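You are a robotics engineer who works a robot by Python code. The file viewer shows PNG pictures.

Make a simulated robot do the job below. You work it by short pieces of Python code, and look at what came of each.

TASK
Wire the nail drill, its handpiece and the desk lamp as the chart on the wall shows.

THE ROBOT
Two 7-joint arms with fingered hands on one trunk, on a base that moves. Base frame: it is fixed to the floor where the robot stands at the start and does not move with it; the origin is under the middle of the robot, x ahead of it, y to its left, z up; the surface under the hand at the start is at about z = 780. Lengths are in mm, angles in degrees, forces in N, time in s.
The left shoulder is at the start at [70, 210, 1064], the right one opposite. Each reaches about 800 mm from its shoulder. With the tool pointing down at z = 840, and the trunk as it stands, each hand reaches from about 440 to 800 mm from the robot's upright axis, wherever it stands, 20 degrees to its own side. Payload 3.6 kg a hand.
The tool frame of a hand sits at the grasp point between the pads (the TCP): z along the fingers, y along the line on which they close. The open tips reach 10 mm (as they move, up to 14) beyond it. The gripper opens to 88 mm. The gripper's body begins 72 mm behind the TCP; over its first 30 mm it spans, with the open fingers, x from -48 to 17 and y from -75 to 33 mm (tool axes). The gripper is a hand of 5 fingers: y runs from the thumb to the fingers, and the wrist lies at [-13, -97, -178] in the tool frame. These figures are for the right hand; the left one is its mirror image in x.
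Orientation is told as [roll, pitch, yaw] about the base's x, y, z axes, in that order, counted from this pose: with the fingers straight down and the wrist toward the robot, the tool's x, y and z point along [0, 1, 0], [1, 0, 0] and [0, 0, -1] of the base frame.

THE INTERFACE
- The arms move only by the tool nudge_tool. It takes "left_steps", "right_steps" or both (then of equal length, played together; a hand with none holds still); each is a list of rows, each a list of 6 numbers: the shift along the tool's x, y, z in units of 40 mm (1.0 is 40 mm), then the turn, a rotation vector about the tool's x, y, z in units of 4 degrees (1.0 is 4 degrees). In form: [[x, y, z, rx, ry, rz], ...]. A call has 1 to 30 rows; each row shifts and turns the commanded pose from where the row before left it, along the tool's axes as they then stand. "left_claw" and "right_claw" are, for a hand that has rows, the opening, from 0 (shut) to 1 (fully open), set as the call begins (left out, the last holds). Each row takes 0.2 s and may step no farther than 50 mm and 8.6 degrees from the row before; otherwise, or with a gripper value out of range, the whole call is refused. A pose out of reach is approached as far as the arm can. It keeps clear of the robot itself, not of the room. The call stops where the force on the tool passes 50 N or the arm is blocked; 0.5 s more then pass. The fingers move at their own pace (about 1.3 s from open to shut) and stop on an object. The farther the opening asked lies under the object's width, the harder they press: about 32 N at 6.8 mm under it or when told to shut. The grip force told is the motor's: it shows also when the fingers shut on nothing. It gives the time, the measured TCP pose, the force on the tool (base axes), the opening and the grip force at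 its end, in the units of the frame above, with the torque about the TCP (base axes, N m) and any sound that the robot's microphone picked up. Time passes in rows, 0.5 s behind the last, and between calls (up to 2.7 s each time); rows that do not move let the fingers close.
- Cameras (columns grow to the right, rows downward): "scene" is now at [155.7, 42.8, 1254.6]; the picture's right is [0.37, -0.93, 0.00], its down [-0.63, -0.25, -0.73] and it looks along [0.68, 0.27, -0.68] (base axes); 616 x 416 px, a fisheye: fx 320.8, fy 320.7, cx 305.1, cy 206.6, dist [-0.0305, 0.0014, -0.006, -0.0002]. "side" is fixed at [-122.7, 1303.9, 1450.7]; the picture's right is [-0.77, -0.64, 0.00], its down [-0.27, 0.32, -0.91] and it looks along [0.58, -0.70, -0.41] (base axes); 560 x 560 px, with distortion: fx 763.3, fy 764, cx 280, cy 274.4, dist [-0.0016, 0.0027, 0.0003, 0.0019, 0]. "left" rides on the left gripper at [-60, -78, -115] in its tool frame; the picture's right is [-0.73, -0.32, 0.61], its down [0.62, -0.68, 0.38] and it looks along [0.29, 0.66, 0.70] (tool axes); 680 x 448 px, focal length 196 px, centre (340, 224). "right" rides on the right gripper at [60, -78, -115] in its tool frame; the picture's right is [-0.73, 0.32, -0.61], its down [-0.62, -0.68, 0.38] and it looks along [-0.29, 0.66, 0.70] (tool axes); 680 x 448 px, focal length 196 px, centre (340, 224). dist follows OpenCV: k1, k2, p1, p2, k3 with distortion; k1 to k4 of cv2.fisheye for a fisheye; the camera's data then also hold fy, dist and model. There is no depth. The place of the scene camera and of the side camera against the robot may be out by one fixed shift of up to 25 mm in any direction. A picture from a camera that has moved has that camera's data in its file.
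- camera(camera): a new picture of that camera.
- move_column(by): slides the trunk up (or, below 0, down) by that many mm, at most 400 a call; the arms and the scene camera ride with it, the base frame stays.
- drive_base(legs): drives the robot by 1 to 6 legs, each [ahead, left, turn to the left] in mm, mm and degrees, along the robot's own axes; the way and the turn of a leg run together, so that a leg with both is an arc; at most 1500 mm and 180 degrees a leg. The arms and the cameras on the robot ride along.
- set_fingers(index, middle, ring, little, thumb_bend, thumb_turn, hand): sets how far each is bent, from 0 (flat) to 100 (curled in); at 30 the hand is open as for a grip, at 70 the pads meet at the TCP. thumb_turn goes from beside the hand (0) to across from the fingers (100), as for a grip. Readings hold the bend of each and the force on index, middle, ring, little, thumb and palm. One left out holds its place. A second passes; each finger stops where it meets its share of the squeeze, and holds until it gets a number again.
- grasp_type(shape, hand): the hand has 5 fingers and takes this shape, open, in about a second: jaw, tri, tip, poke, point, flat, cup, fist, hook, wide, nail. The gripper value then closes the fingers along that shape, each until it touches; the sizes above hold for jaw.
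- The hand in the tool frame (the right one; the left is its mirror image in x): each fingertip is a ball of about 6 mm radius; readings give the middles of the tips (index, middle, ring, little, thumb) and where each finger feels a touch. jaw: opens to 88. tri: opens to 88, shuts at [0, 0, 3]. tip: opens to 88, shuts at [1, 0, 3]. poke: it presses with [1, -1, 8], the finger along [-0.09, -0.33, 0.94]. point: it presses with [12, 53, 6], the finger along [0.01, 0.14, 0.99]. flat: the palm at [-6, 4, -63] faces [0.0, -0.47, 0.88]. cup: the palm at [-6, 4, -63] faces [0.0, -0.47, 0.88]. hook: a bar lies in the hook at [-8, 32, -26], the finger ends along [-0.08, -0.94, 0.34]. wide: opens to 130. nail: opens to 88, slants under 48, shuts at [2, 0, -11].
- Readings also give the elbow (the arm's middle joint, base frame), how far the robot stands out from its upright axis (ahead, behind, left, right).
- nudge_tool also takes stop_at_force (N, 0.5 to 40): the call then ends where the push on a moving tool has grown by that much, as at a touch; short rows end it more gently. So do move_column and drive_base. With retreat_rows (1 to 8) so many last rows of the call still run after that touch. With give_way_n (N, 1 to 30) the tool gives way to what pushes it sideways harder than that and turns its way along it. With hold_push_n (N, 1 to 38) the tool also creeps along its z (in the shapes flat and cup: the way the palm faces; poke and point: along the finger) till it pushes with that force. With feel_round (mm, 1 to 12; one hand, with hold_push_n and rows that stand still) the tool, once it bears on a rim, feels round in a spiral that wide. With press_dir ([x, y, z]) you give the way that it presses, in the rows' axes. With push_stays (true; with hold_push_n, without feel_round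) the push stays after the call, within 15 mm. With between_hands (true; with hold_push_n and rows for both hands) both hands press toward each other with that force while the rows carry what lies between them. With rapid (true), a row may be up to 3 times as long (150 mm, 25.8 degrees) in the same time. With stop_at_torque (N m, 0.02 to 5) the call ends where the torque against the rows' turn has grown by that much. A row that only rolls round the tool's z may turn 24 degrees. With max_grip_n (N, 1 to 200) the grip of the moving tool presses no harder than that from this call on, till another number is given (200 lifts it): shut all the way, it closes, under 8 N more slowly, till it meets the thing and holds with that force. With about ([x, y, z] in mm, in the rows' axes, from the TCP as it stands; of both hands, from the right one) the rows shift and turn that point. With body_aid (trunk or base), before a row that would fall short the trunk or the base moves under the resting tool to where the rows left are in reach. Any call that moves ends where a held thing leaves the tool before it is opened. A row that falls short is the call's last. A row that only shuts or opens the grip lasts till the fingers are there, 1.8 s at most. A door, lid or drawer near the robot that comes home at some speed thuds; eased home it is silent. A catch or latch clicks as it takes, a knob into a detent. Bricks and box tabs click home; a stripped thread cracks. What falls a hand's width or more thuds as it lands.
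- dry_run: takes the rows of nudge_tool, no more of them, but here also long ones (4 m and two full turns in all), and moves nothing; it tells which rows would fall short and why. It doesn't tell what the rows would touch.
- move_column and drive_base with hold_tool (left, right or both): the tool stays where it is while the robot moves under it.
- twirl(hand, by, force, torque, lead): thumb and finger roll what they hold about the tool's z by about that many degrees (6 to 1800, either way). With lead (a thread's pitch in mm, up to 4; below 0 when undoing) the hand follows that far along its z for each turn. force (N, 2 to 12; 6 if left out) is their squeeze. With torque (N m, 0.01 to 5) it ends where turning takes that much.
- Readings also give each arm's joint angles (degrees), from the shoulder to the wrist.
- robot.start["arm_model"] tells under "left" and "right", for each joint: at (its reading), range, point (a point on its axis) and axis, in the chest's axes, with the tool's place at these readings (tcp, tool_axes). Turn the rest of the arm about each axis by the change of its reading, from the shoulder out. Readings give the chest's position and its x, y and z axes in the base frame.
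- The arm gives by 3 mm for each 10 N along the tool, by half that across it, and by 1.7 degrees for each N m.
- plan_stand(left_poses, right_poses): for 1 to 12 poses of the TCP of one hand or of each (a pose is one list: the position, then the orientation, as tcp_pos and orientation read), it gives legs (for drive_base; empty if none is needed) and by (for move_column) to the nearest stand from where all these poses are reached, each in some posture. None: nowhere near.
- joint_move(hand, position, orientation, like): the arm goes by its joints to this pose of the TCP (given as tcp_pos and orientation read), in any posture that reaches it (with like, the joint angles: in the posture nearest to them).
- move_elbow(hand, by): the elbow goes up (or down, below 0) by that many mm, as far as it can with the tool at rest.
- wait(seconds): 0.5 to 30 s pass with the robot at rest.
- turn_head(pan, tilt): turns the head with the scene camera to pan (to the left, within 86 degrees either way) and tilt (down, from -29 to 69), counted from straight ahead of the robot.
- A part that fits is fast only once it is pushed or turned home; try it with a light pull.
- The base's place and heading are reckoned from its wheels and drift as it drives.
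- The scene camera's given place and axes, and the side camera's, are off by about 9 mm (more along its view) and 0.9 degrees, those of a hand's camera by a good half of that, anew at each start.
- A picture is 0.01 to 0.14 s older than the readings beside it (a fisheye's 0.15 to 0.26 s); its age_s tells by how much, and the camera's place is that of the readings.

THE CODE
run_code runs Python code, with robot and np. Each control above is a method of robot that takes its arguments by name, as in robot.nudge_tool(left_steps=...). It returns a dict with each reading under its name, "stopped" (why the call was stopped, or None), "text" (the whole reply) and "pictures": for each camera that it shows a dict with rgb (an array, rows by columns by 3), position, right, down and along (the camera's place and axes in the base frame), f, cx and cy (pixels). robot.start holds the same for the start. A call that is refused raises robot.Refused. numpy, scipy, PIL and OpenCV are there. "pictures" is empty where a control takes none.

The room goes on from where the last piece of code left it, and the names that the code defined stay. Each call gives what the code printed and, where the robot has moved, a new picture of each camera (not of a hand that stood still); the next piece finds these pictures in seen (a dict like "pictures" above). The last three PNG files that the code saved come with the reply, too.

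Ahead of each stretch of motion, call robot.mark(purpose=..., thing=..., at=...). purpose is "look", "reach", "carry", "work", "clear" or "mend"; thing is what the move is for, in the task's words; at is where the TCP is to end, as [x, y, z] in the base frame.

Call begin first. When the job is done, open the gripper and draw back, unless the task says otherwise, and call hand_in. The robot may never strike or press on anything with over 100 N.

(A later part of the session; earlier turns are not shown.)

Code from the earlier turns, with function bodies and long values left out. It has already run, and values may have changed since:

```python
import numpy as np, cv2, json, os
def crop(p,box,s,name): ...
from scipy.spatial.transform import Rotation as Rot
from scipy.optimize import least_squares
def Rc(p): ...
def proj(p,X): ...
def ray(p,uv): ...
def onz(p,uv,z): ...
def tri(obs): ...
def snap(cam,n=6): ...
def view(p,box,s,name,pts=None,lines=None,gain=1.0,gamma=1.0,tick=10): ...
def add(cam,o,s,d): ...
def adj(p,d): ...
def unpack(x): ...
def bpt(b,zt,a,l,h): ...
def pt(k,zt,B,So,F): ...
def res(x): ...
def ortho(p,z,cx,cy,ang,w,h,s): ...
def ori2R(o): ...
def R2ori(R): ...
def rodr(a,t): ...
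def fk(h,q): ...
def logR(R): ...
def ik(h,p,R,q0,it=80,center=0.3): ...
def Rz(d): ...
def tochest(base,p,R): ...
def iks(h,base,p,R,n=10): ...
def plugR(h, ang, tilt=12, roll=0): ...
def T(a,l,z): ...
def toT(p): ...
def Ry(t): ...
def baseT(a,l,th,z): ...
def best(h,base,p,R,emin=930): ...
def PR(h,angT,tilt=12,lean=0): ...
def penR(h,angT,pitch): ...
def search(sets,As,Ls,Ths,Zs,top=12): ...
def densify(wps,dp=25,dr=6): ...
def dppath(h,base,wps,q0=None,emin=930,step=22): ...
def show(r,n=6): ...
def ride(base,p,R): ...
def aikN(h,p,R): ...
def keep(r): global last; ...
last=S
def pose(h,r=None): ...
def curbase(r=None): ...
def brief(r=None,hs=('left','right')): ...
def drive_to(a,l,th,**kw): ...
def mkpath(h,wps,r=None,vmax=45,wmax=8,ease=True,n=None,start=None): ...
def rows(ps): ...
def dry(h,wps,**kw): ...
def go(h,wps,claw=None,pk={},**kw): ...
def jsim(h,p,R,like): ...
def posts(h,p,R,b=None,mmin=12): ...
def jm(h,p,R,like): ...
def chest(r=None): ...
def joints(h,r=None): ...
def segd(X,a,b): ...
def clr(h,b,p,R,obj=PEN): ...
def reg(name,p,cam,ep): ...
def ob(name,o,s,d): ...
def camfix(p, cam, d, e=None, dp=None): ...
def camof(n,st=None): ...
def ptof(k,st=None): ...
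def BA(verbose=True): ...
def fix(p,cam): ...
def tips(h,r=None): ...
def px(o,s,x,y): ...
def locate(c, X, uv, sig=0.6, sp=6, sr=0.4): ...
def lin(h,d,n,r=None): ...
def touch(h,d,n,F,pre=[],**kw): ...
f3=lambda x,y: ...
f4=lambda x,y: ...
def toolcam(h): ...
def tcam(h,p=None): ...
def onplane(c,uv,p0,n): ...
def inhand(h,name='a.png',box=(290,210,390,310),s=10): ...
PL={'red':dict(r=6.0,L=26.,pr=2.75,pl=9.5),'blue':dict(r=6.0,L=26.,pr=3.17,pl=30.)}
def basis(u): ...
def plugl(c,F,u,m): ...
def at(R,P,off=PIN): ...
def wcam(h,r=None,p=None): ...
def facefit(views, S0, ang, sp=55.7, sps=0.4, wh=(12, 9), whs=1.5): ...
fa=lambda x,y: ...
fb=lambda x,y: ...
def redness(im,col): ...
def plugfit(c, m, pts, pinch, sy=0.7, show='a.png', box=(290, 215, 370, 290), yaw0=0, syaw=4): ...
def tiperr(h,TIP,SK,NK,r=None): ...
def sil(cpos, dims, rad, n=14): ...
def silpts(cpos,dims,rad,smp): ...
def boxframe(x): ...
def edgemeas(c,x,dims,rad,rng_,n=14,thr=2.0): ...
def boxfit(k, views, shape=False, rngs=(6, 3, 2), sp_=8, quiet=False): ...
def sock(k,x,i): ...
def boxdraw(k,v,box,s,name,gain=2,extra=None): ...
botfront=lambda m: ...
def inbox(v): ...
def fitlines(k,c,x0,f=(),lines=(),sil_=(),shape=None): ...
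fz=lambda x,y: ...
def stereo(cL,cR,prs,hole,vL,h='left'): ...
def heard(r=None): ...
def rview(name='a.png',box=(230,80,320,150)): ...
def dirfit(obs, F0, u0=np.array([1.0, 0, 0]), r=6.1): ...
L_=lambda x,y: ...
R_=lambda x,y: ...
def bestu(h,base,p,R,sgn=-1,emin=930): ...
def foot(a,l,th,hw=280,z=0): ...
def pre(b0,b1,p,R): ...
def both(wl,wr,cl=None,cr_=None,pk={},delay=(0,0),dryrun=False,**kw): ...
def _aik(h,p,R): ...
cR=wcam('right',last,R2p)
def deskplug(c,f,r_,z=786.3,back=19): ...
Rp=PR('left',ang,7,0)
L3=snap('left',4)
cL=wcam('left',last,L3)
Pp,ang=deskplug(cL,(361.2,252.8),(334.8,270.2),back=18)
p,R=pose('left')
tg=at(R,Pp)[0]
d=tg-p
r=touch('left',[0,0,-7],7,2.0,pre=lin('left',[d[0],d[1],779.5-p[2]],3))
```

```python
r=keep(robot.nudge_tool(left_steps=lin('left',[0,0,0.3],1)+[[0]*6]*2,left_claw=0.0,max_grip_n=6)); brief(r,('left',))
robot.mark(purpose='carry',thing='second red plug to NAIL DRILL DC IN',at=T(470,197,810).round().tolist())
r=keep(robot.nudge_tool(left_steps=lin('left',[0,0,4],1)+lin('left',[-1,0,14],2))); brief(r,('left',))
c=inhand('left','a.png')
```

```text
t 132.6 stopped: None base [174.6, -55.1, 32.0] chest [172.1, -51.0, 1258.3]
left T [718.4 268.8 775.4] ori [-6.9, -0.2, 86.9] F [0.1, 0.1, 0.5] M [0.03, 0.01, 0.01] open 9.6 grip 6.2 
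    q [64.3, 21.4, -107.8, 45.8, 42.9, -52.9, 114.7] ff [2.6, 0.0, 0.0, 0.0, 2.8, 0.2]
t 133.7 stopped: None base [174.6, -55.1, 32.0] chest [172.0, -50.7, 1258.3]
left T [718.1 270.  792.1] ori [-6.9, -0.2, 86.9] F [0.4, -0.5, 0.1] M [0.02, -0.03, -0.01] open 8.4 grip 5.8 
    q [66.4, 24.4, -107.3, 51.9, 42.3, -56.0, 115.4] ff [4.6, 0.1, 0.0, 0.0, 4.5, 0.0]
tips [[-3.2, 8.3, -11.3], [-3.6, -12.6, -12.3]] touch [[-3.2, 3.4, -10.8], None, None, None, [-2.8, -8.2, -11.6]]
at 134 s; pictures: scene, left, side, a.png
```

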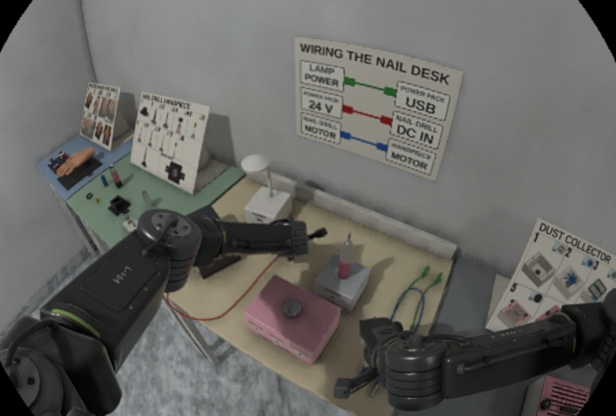

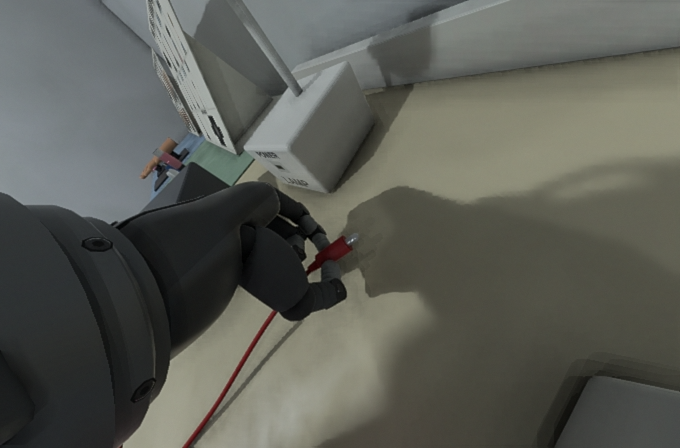

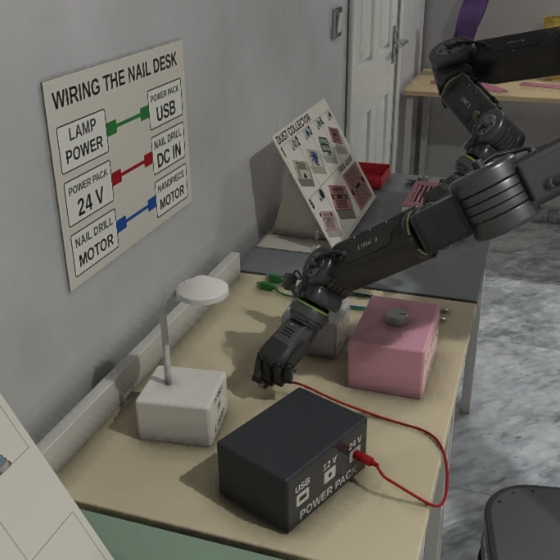

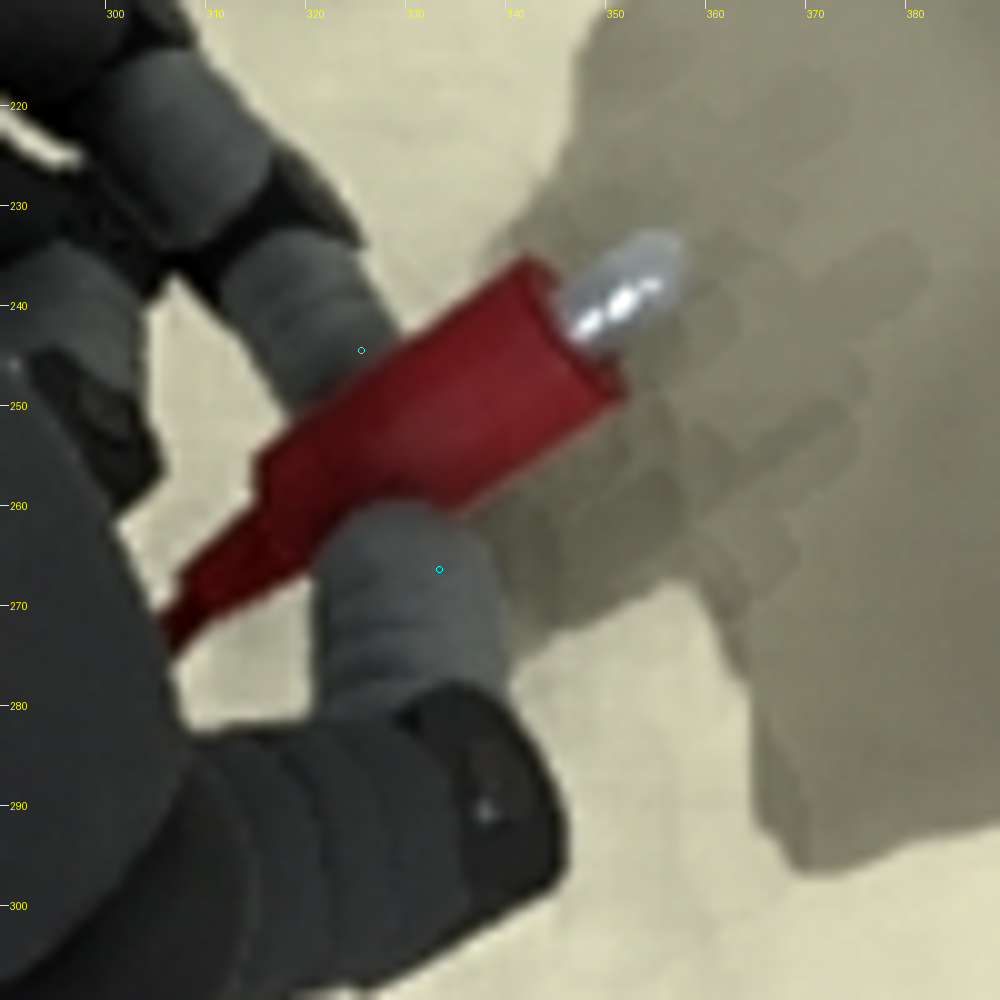

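```python
PIN=np.array([-3.0,-2.3,-11.4]); Rd=PR('left',0,7,38)
WL=[at(PR('left',-24,7,0),T(670,285,830)),at(PR('left',-18,7,8),T(560,300,850)),at(PR('left',-6,7,28),T(450,268,850)),at(Rd,T(405,200,828))]
WR=[(T(512,-10,815),PR('right',125,0))]
show(dppath('left',curbase(),[pose('left')]+WL,q0=np.array(last['left_joint angles'])),4)
both(WL,WR,pk=dict(vmax=28,wmax=6),dryrun=True)
```

```text
margin 18.2
[[  68   24 -112   50   46  -54  116]
 [  81   41 -126   85   45  -59  133]
 [  81   64 -124  110   48  -59  139]
 [  56   73 -106  123   45  -54  151]]
15 every row is in reach
left fingertips at the last pose, as now bent (base frame): [[300.0, 342.0, 822.0], [281.0, 350.0, 857.0], [268.0, 344.0, 861.0], [257.0, 342.0, 865.0], [306.0, 327.0, 836.0]]
right fingertips at the last pose, as now bent (base frame): [[488.0, 198.0, 825.0], [485.0, 175.0, 854.0], [494.0, 165.0, 860.0], [502.0, 159.0, 866.0], [469.0, 166.0, 826.0]]
at 134 s; pictures: scene, side
```

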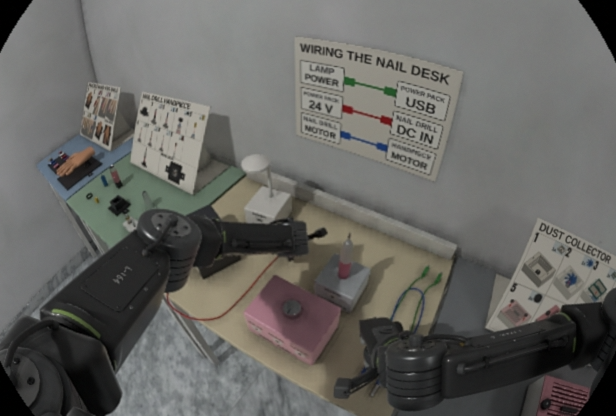

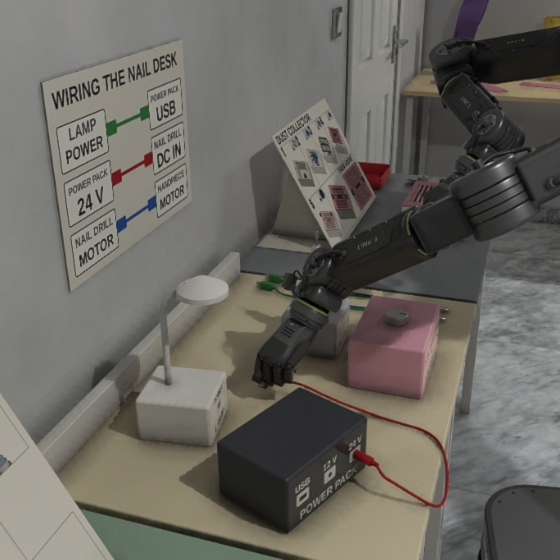

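```python
r=both(WL,WR,pk=dict(vmax=28,wmax=6))
c=inhand('left','a.png')
L4=snap('left',6); R4=snap('right',8); r4=last; cL=wcam('left',last,L4); cR=wcam('right',last,R4)
view(cL,(330,120,560,340),4.5,'b.png',gain=1.6); view(cR,(100,0,330,200),5,'c.png',gain=1.6)
```

```text
t 137.2 stopped: None base [174.6, -55.1, 32.0] chest [169.5, -50.5, 1257.4]
left T [403.4 192.4 817.1] ori [-6.9, 38.2, 111.9] F [-0.8, -0.9, -0.7] M [-0.01, -0.01, -0.02] open 8.3 grip 6.0 
    q [60.0, 71.9, -110.6, 123.4, 44.7, -53.4, 152.5] ff [4.3, 0.1, 0.1, 0.1, 4.3, 0.0]
right T [511.9  -9.5 814.3] ori [0.0, 0.0, 57.1] F [0.2, 0.2, -0.6] M [0.0, 0.0, 0.02] open 24.7 grip 0.0 
    q [66.2, 17.6, -117.9, 107.3, 14.1, -64.4, 95.6] ff [0.0, 0.0, 0.0, 0.0, 0.0, 0.0]
tips [[-3.2, 8.3, -11.3], [-3.6, -12.6, -12.3]] touch [[-2.8, 3.9, -10.9], None, None, None, [-3.5, -8.6, -12.6]]
at 137 s; pictures: scene, right, left, side, a.png, b.png, c.png
```

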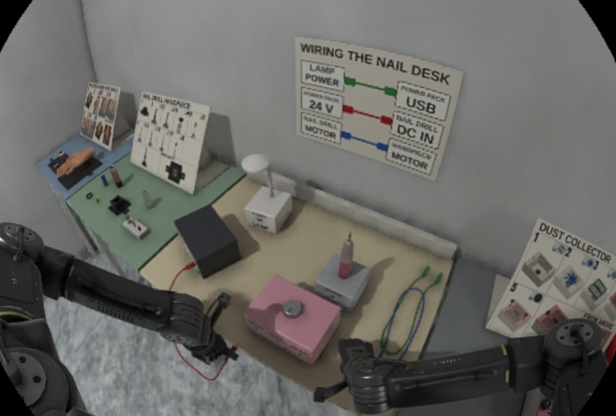

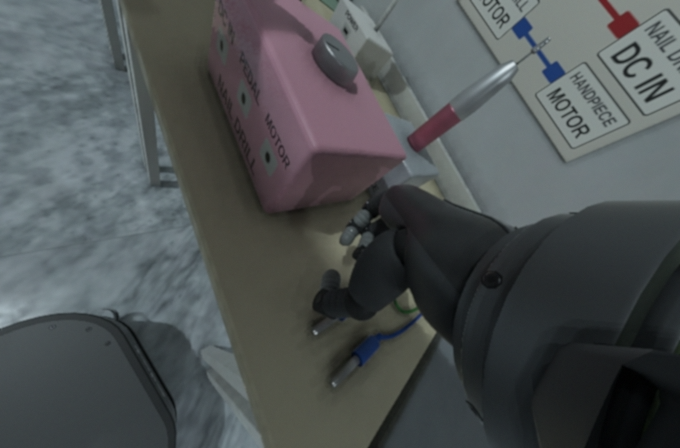

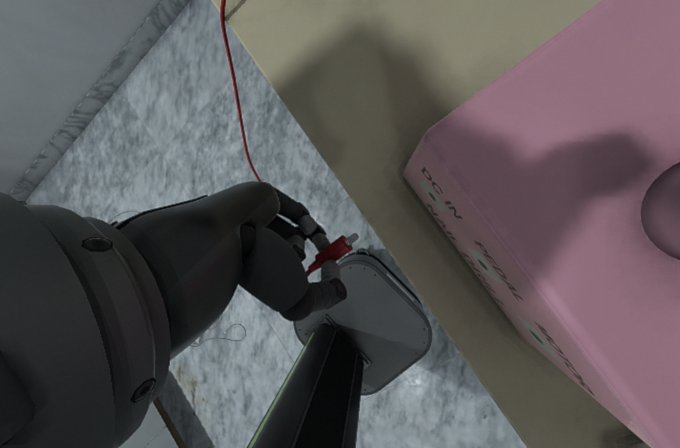

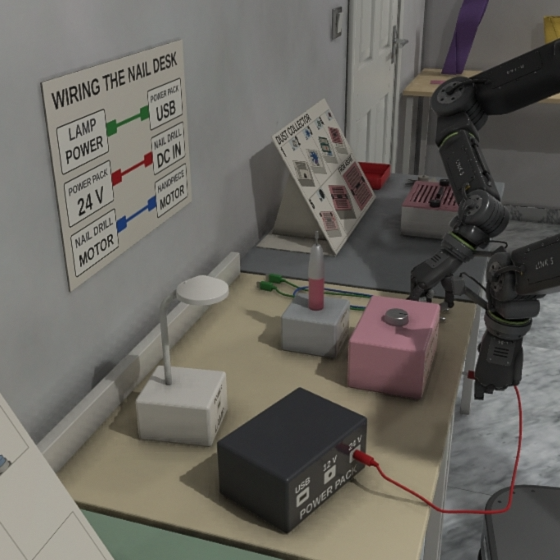

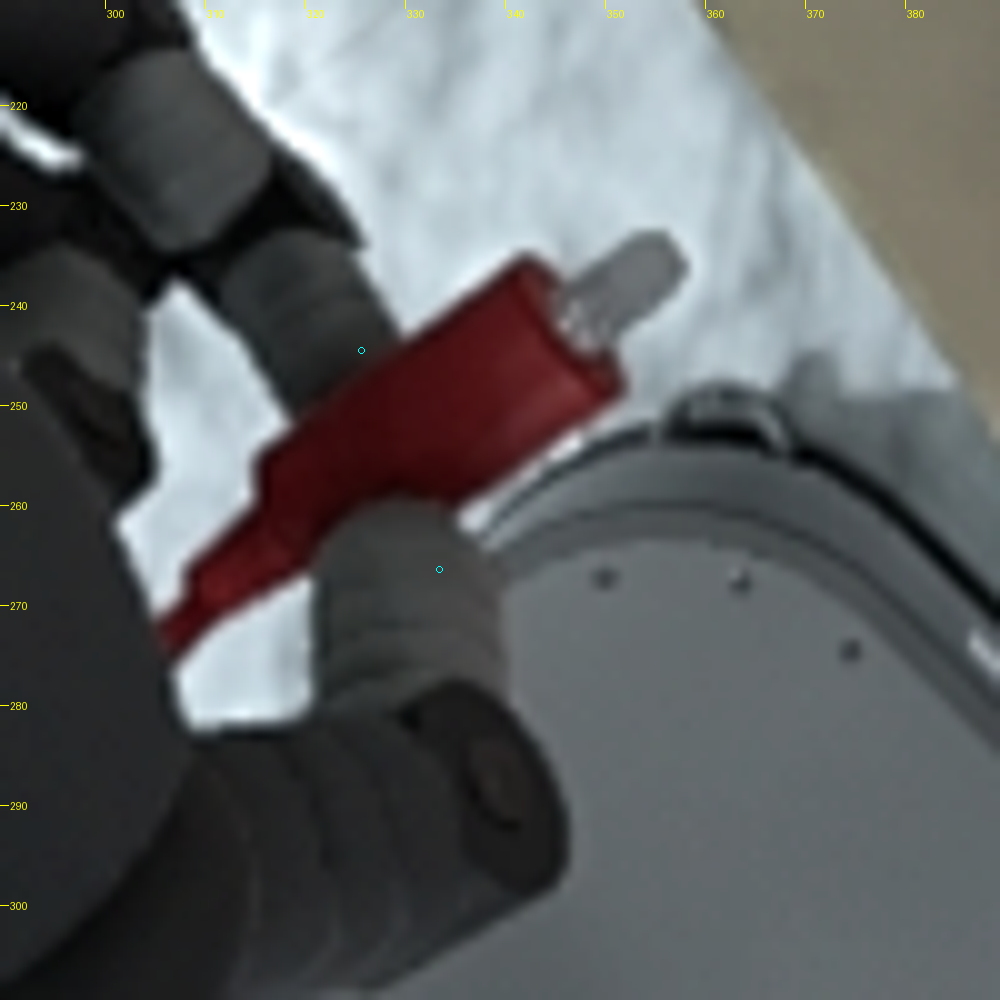

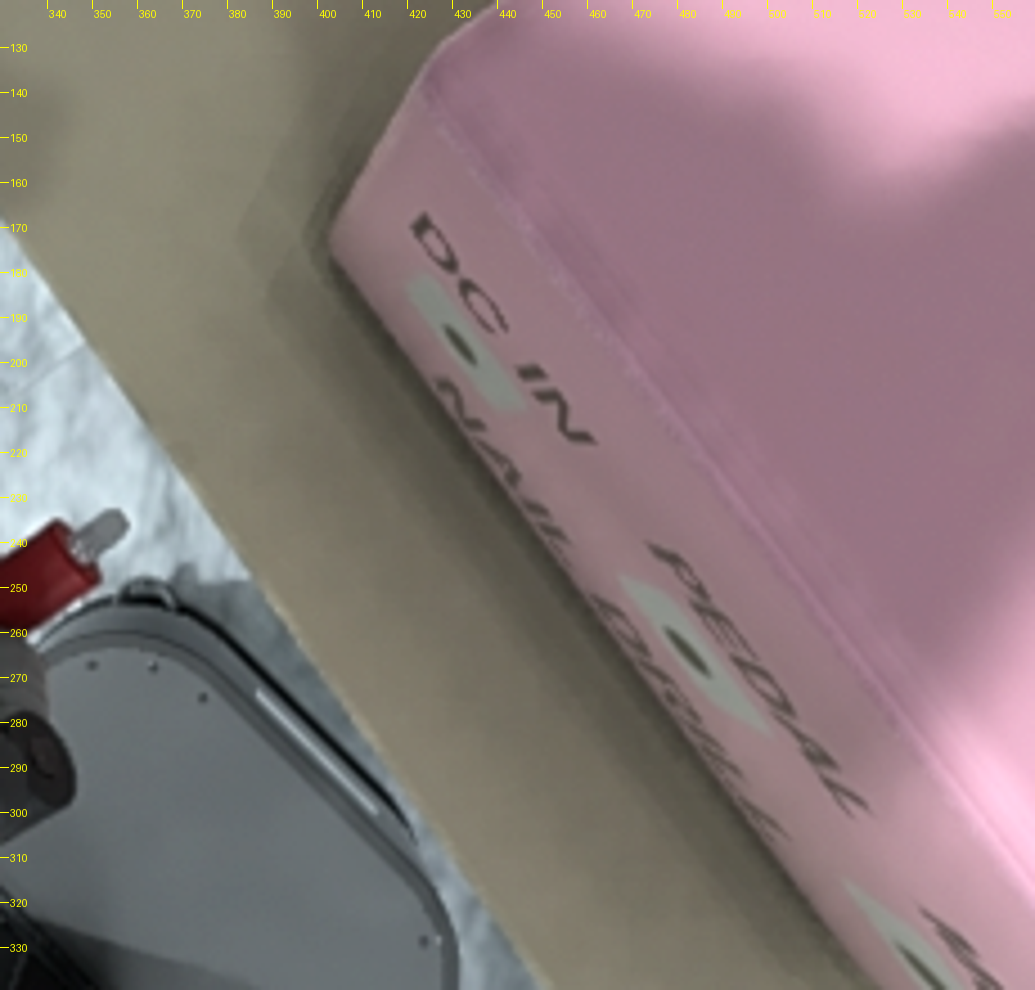

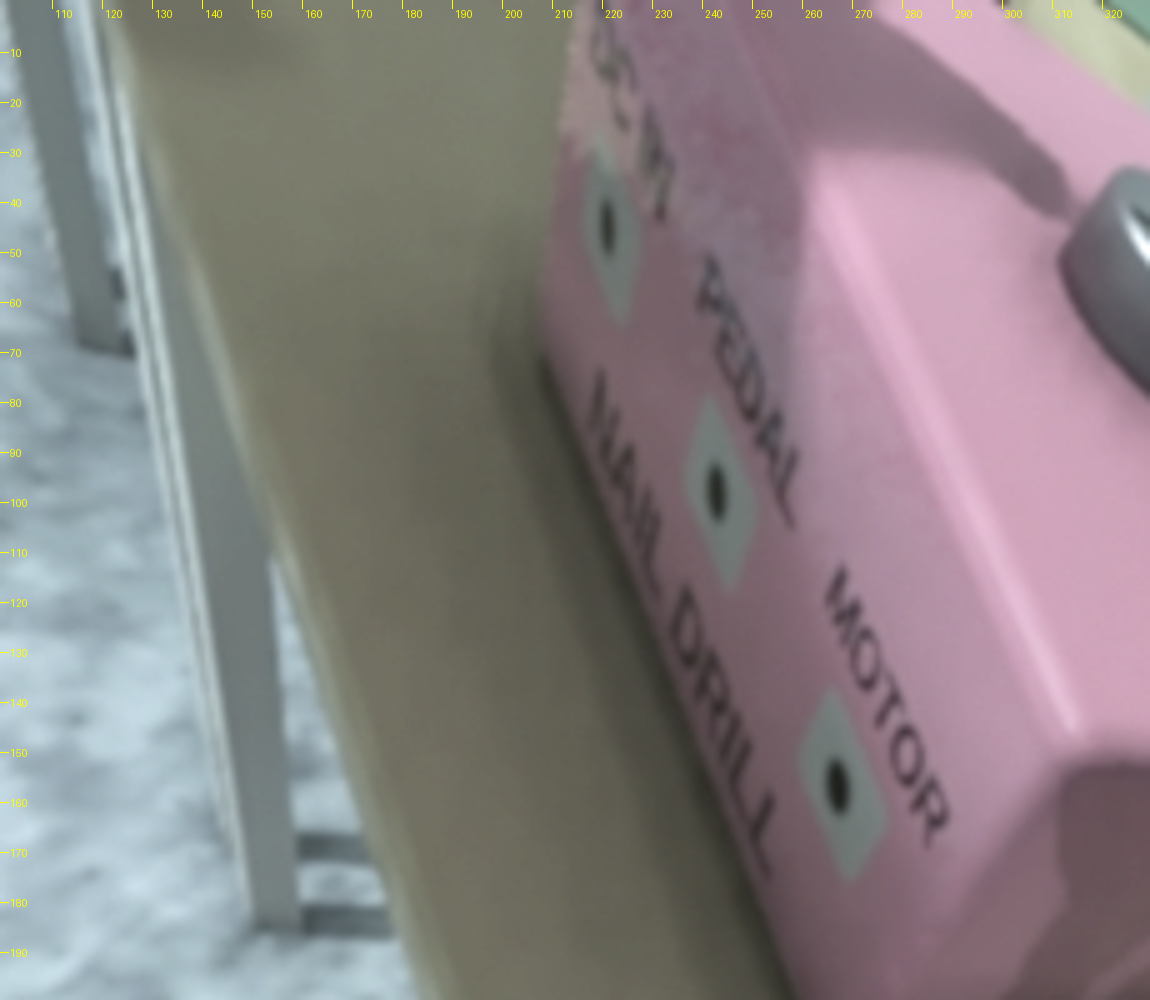

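```python
def darkc(c,uv,r=7):
    a=c['rgb'].astype(float)[:,:,1]; u,v=int(round(uv[0])),int(round(uv[1])); w=a[v-r:v+r+1,u-r:u+r+1]
    from scipy.ndimage import label
    lo=w[r-2:r+3,r-2:r+3].min(); hi=np.median(w); m=w<lo+.62*(hi-lo); lb,_=label(m); k=np.unravel_index(np.argmin(w[r-2:r+3,r-2:r+3]),(5,5)); m=lb==lb[k[0]+r-2,k[1]+r-2]
    ww=np.where(m,lo+.62*(hi-lo)-w,0); yy,xx=np.mgrid[v-r:v+r+1,u-r:u+r+1]; return np.array([(ww*xx).sum(),(ww*yy).sum()])/ww.sum()
def rowfit(c,uvs,idx,x0,sp=55.6):
    def P_(x): n=Rz(x[3]+21.8); return np.array([x[:3]+n[:,1]*i*sp for i in idx])
    s=least_squares(lambda x:np.r_[((proj(c,P_(x))-uvs)/.25).ravel(),(x[3]-x0[3])/3],x0); sd=np.sqrt(np.diag(np.linalg.inv(s.jac.T@s.jac)))
    print('holes T',[toT(q).round(1).tolist() for q in P_(s.x)],'ang',s.x[3].round(2),'sd',sd,'res',(proj(c,P_(s.x))-uvs).round(2).tolist()); return P_(s.x),s.x[3]
hl=np.array([darkc(cL,q,9) for q in [(431.3,195.8),(481.8,263.8),(534.5,335)]]); hr=np.array([darkc(cR,q) for q in [(221,45),(243,98),(267,157)]]); print(hl,hr)
HL,aL=rowfit(cL,hl,[1,0,-1],np.r_[T(488,142,818),0]); HR,aR=rowfit(cR,hr,[1,0,-1],np.r_[T(488,142,818),0])
for a_,b_ in zip(hl,hr): X,e=tri([(cL,a_),(cR,b_)]); print(toT(X),e)
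F,u=plugfit(c,PL['red'],[('tip',L_(676,246)),('e',L_(522,255)),('e',L_(420,330)),('e',L_(262,456)),('e',L_(620,398)),('e',L_(540,456)),('e',L_(465,510)),('p',L_(570,283)),('p',L_(635,235)),('p',L_(625,335)),('p',L_(675,293)),('rim',L_(530,252)),('rim',L_(628,385)),('rim',L_(570,338)),('rear',L_(254,465))],np.array([-3.1,-2.35,-11.5]))
```

```text
[[431.75 196.11]
 [482.31 264.37]
 [535.69 336.34]] [[221.08  44.99]
 [242.92  98.12]
 [267.12 156.93]]
holes T [[486.6, 191.5, 818.8], [486.5, 135.9, 818.8], [486.4, 80.3, 818.8]] ang -0.12 sd [0.15 0.14 0.3  0.11] res [[0.08, 0.11], [-0.14, -0.23], [0.06, 0.11]]
holes T [[490.2, 195.9, 818.3], [489.9, 140.3, 818.3], [489.7, 84.7, 818.3]] ang -0.27 sd [0.12 0.57 0.43 0.17] res [[0.0, 0.06], [-0.03, -0.1], [0.03, 0.04]]
[487.33 191.51 820.69] [[1.8, -0.7], [-1.6, -0.5]]
[486.94 136.46 821.08] [[1.8, -0.3], [-1.4, -0.2]]
[486.61  82.17 821.43] [[1.8, 0.0], [-1.2, 0.0]]
front [-19.62  -1.5   -9.9 ] pitch,yaw [6.37 2.26] r scale -0.016 sd [0.45 0.76 0.97] [2.21 1.76] tip [-28.85  -1.14  -8.87] rms 0.66
at 137 s; pictures: a.png
```

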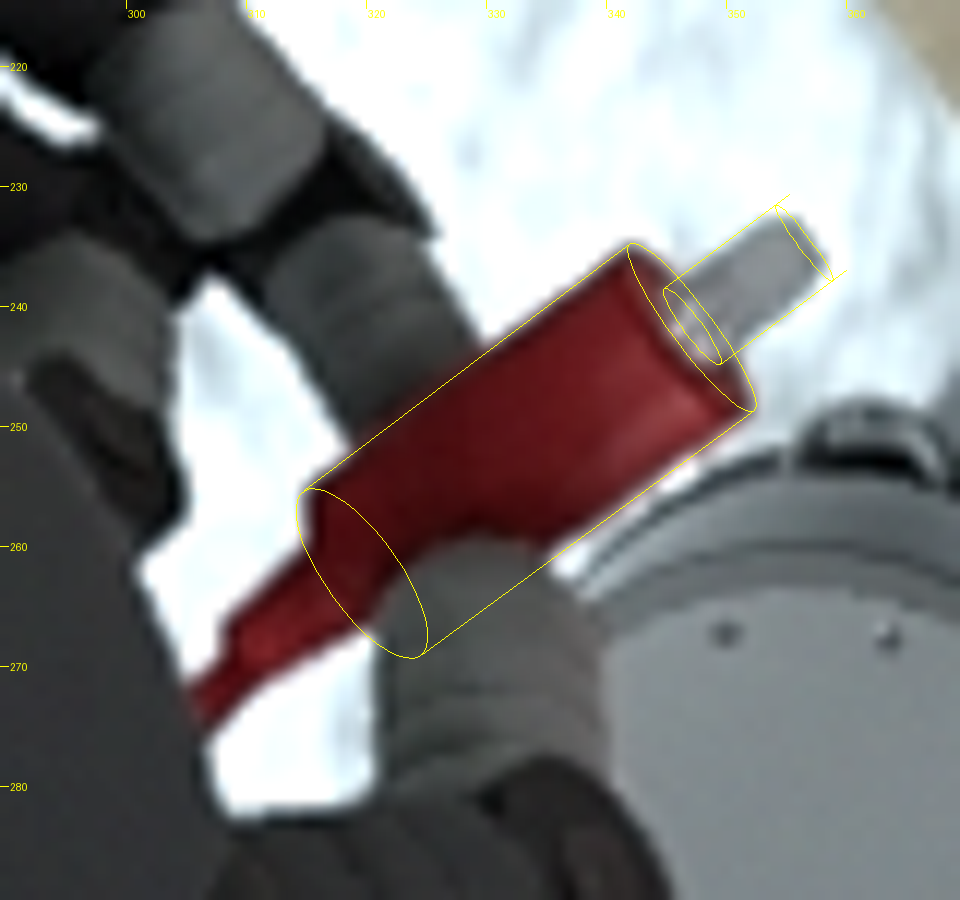

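```python
def alignR(R,u,n):
    a=R@u; ax=np.cross(a,n); return (Rot.from_rotvec(ax/np.linalg.norm(ax)*np.arcsin(np.linalg.norm(ax))).as_matrix()@R) if np.linalg.norm(ax)>1e-6 else R
SK=HL[0].copy(); NK=Rz(aL+21.8)[:,0]; lK=Rz(aL+21.8)[:,1]; UP=np.array([0,0,1.]); TIP=F+u*9.3
u_=np.array([-1,np.tan(np.radians(1.5)),np.tan(np.radians(6.8))]); u_/=np.linalg.norm(u_)
Ri=alignR(pose('left')[1],u_,NK)
cR2=dict(cR); cR2['position']=cR['position']+HL[0]-HR[0]
robot.mark(purpose='carry',thing='second red plug to NAIL DRILL DC IN',at=at(Ri,SK,TIP)[0].round().tolist())
r=go('left',[at(Ri,SK-NK*25+[0,0,1],TIP),at(Ri,SK-NK*4,TIP)],pk=dict(vmax=14)); tiperr('left',TIP,SK,NK)
def obs_view(cO,cam,name='b.png',half=(45,35),s=13,gain=2,off=(-15,0)):
    c=dict(cO); c['rgb']=snap(cam,8)['rgb']; q=proj(c,SK)[0]; box=(int(q[0]+off[0]-half[0]),int(q[1]+off[1]-half[1]),int(q[0]+off[0]+half[0]),int(q[1]+off[1]+half[1]))
    t=np.linspace(0,2*np.pi,30); ring=SK+3.35*(np.cos(t)[:,None]*lK+np.sin(t)[:,None]*UP)
    view(c,box,s,name,lines=[proj(c,[SK,SK-NK*60]),proj(c,ring)],gain=gain); print('box',box); return c
co=obs_view(cR2,'right'); c=inhand('left','a.png')
```

```text
t 138.7 stopped: None base [174.6, -55.1, 32.0] chest [170.0, -50.4, 1257.4]
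left T [454.7 185.6 807.8] ori [-8.0, 38.3, 109.9] F [-0.5, 0.2, 0.3] M [0.02, 0.01, 0.0] open 8.3 grip 6.3 
    q [61.2, 64.6, -107.8, 115.0, 50.2, -53.2, 148.6] ff [4.5, 0.0, 0.0, 0.1, 4.3, 0.0]
tip: depth -4.4 left 0.2 up -0.2
box (161, 10, 251, 80)
tips [[-3.2, 8.3, -11.3], [-3.6, -12.6, -12.3]] touch [[-2.2, 3.6, -10.7], None, None, None, [-3.2, -7.7, -12.1]]
at 139 s; pictures: scene, left, side, b.png, a.png
```

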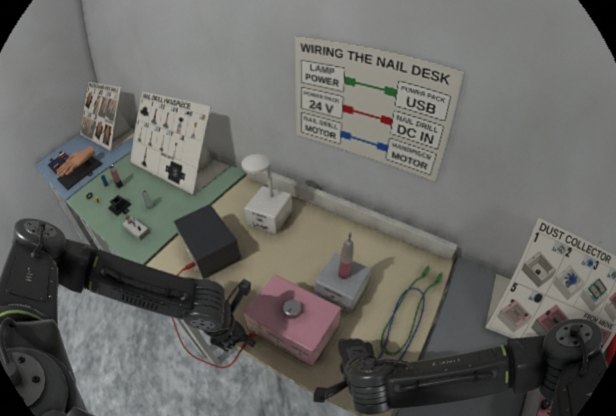

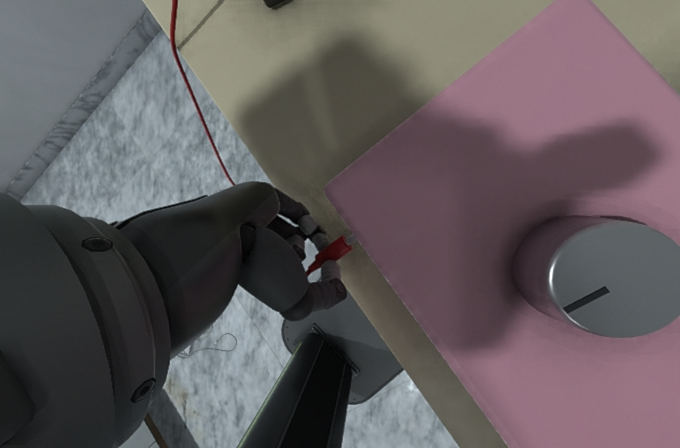

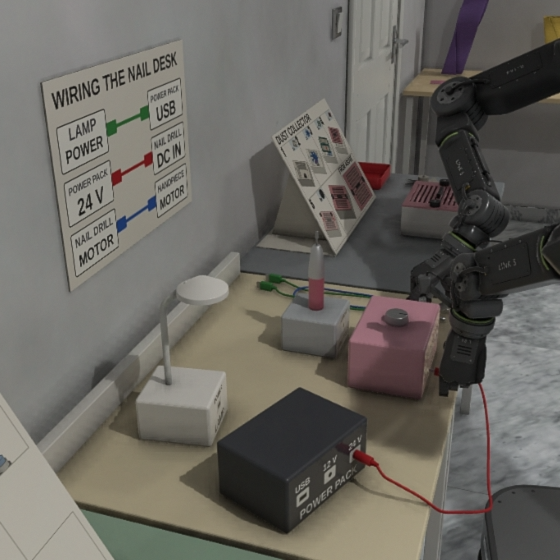

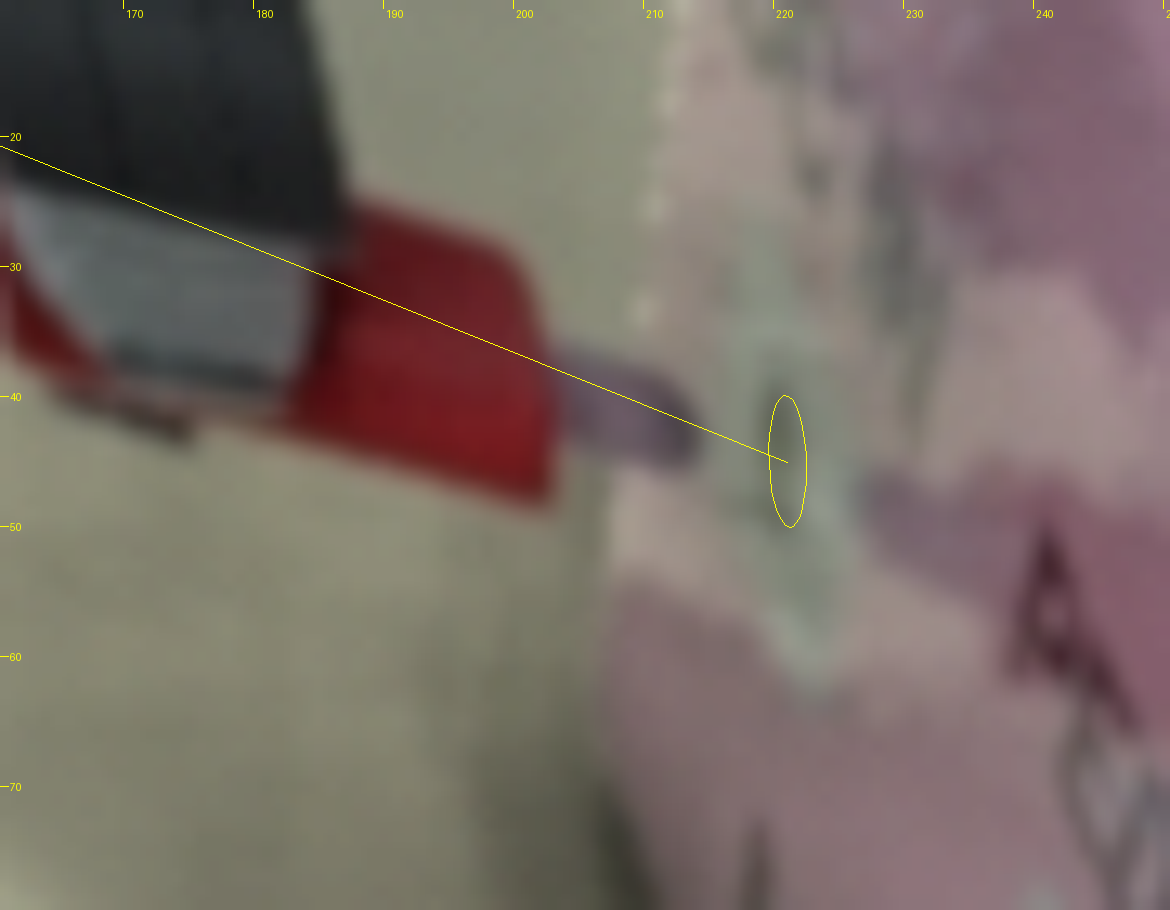

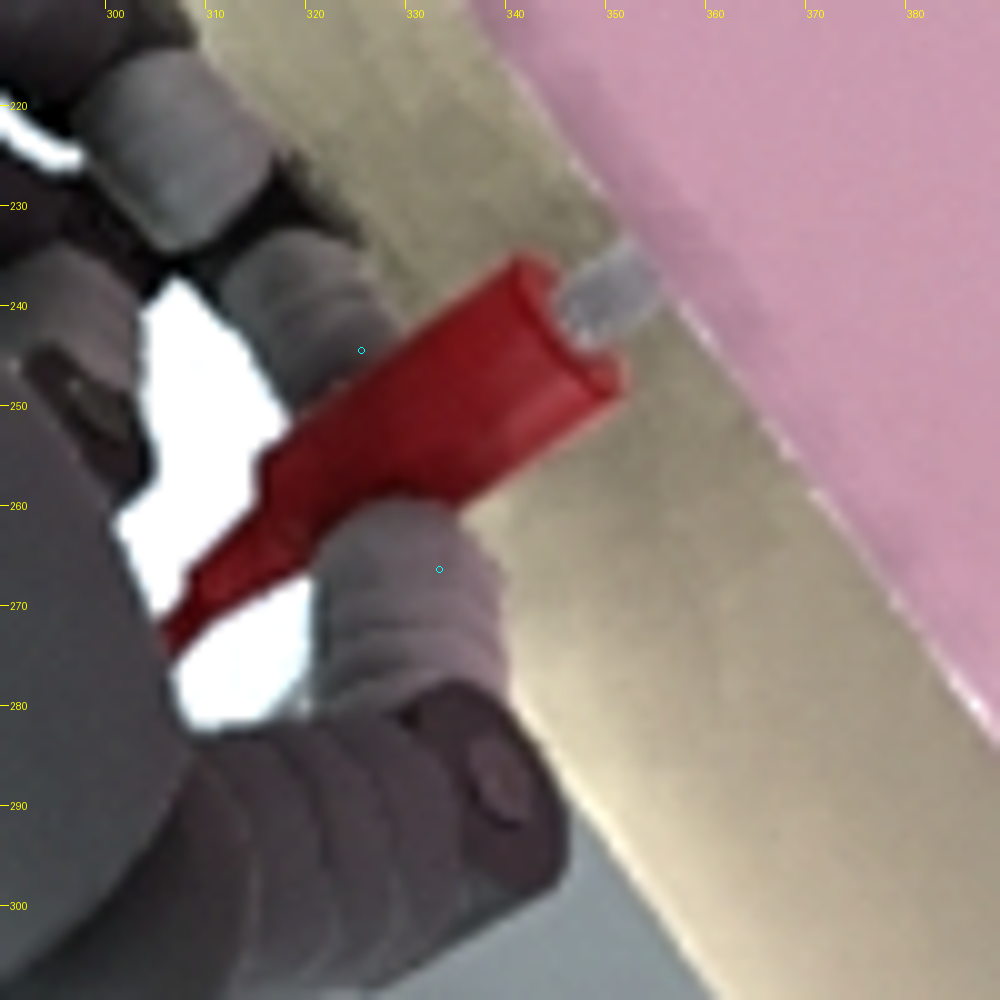

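```python
R_=lambda x,y:(161+x/13-.5,10+y/13-.5)
cL=wcam('left'); p,R=pose('left')
obs=[(cL,[L_(522,255),L_(420,330),L_(262,456),L_(620,398),L_(540,456),L_(465,510)],L_(578,322)),(cR2,[R_(370,198),R_(440,218),R_(500,238),R_(260,432),R_(400,474),R_(540,516)],R_(535,385))]
Fw,uw=dirfit(obs,SK-NK*13.7,NK,r=6.0); print('tool u',R.T@uw,'front',R.T@(Fw-p)); e=Fw+uw*9.3-SK; print('tip',e@NK,e@lK,e[2])
X,e_=tri([(cL,np.array(L_(676,246))),(cR2,np.array(R_(695,424)))]); e=X-SK; print('tip tri',e@NK,e@lK,e[2],e_)
```

```text
front-F0 [ 0.07 -0.43  0.33] yaw,pitch [1.2  5.64] sd [0.67 1.48] shifts [ 0.27  0.74  0.22 -1.75] rms 0.6
tool u [-1.   -0.02  0.03] front [-19.6   -2.22 -10.04]
tip -4.538906344611295 -0.23799191661951452 1.2446135796994895
tip tri -4.990550963790021 0.38029071885549387 -0.22159486191173983 [[-0.2, 0.1], [0.2, 0.2]]
at 139 s; pictures: none, as the robot has not moved
```

```python
robot.mark(purpose='work',thing='red plug into NAIL DRILL DC IN',at=at(Ri,SK+NK*9.3,TIP)[0].round().tolist())
r=touch('left',NK*2.5+UP*1.9+lK*0.3,3,2.5,pre=lin('left',NK*7.2,6)); tiperr('left',TIP,SK,NK)
co=obs_view(cR2,'right'); c=inhand('left','a.png')
```

```text
t 140.8 stopped: stopped in row 8 (left hand): the force on the tool changed by as much as was asked; the commanded pose now lies on the row's line, as far along as the tool got base [174.6, -55.1, 32.0] chest [169.5, -50.5, 1257.4]
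left T [462.3 186.4 808.9] ori [-8.1, 38.3, 109.9] F [-1.8, -0.6, -0.5] M [0.02, -0.04, 0.02] open 8.2 grip 6.2 
    q [61.5, 63.8, -107.3, 114.1, 51.2, -53.4, 147.9] ff [4.9, 0.0, 0.0, 0.0, 4.6, 0.0]
tip: depth 3.1 left 1.0 up 0.9
box (161, 10, 251, 80)
tips [[-3.2, 8.3, -11.3], [-2.1, -12.8, -12.0]] touch [[-3.5, 4.2, -11.1], None, None, None, [-2.9, -9.1, -12.1]]
at 141 s; pictures: scene, left, side, b.png, a.png
```

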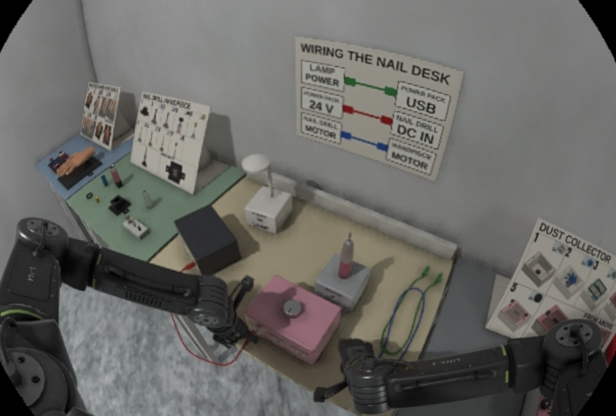

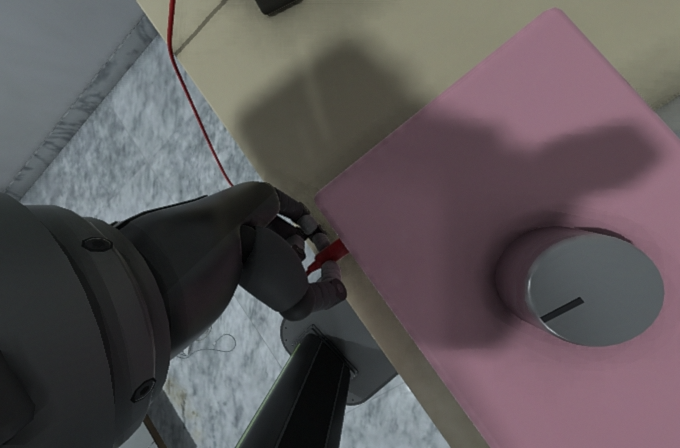

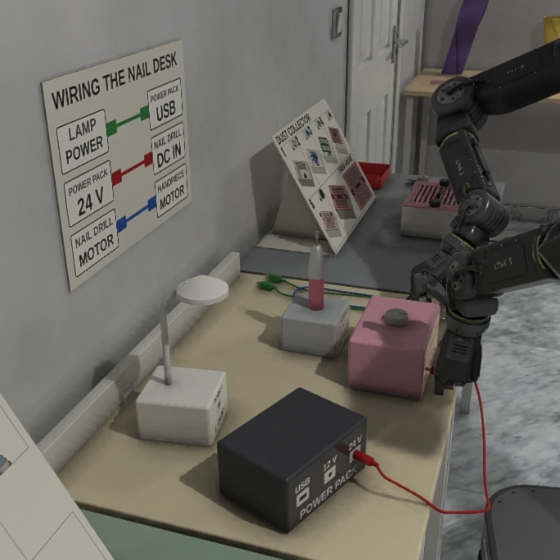

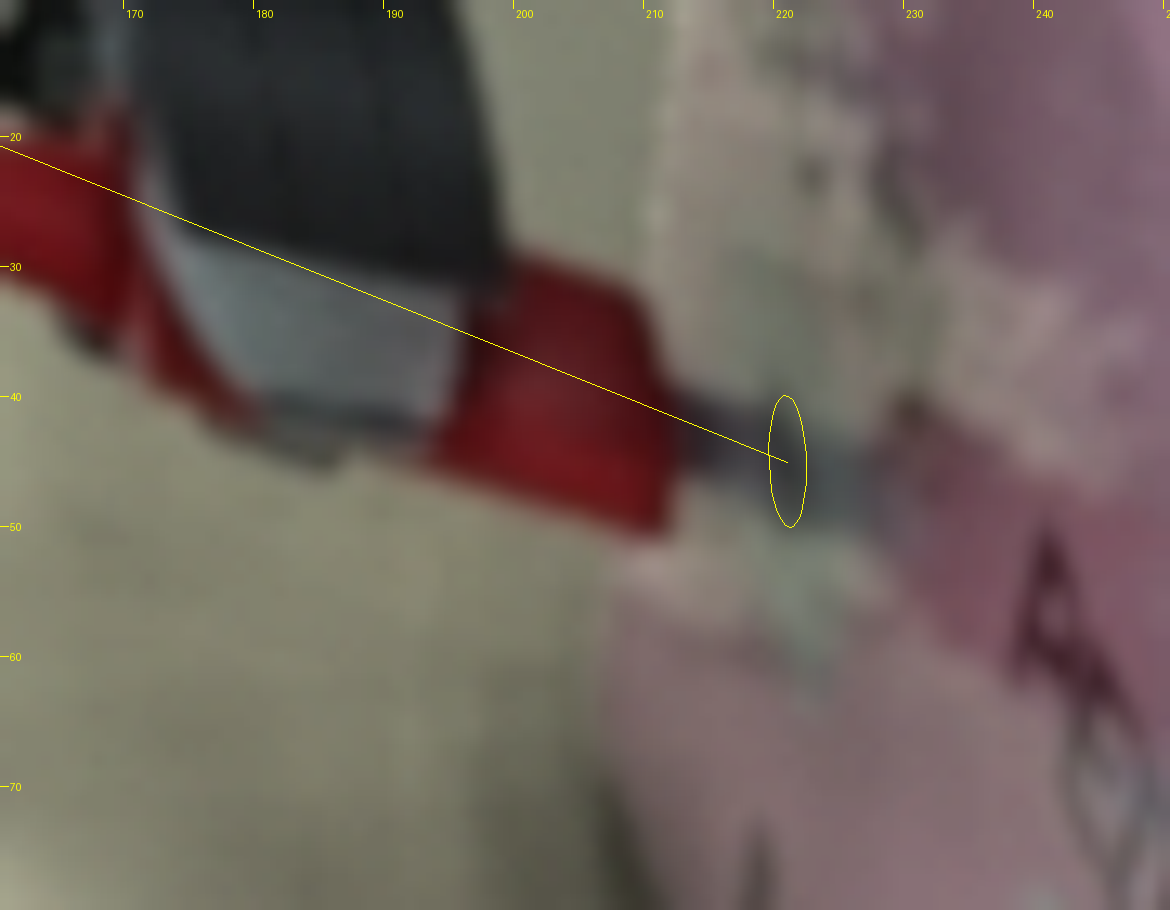

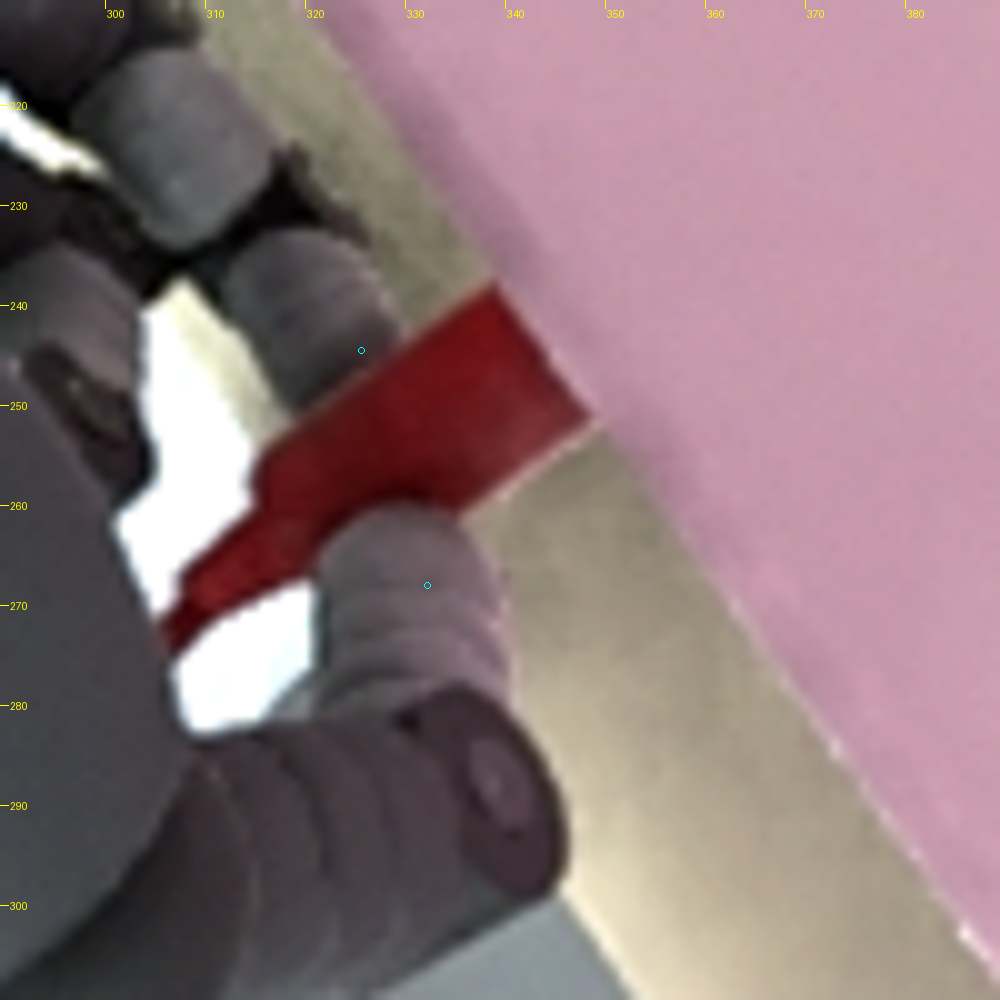

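```python
r=keep(robot.set_fingers(middle=88,hand='left')); brief(r,('left',)); print(r['left_bend'],r['left_fingertips'],r['left_shape'])
co=obs_view(cR2,'right',off=(-25,-5)); c=inhand('left','a.png')
```

```text
t 141.7 stopped: None base [174.6, -55.1, 32.0] chest [169.6, -50.6, 1257.4]
left T [462.5 185.9 807.6] ori [-8.1, 38.3, 109.9] F [-1.0, -0.4, 0.8] M [0.01, -0.01, -0.02] open 6.1 grip 4.9 
    q [61.4, 63.7, -107.3, 113.9, 51.1, -53.3, 148.0] ff [4.9, 0.0, 0.1, 0.1, 4.9, 0.0]
[74.0, 98.0, 100.0, 100.0, 50.0, 100.0] [[-3.2, 8.3, -11.3], [8.3, -2.5, -46.3], [22.0, -3.9, -54.8], [30.4, -4.6, -59.8], [-2.1, -12.8, -12.0]] fingers
box (151, 5, 241, 75)
tips [[-3.2, 8.3, -11.3], [-2.1, -12.8, -12.0]] touch [[-3.1, 4.1, -10.2], None, None, None, [-2.9, -9.2, -11.7]]
at 142 s; pictures: scene, side, b.png, a.png
```

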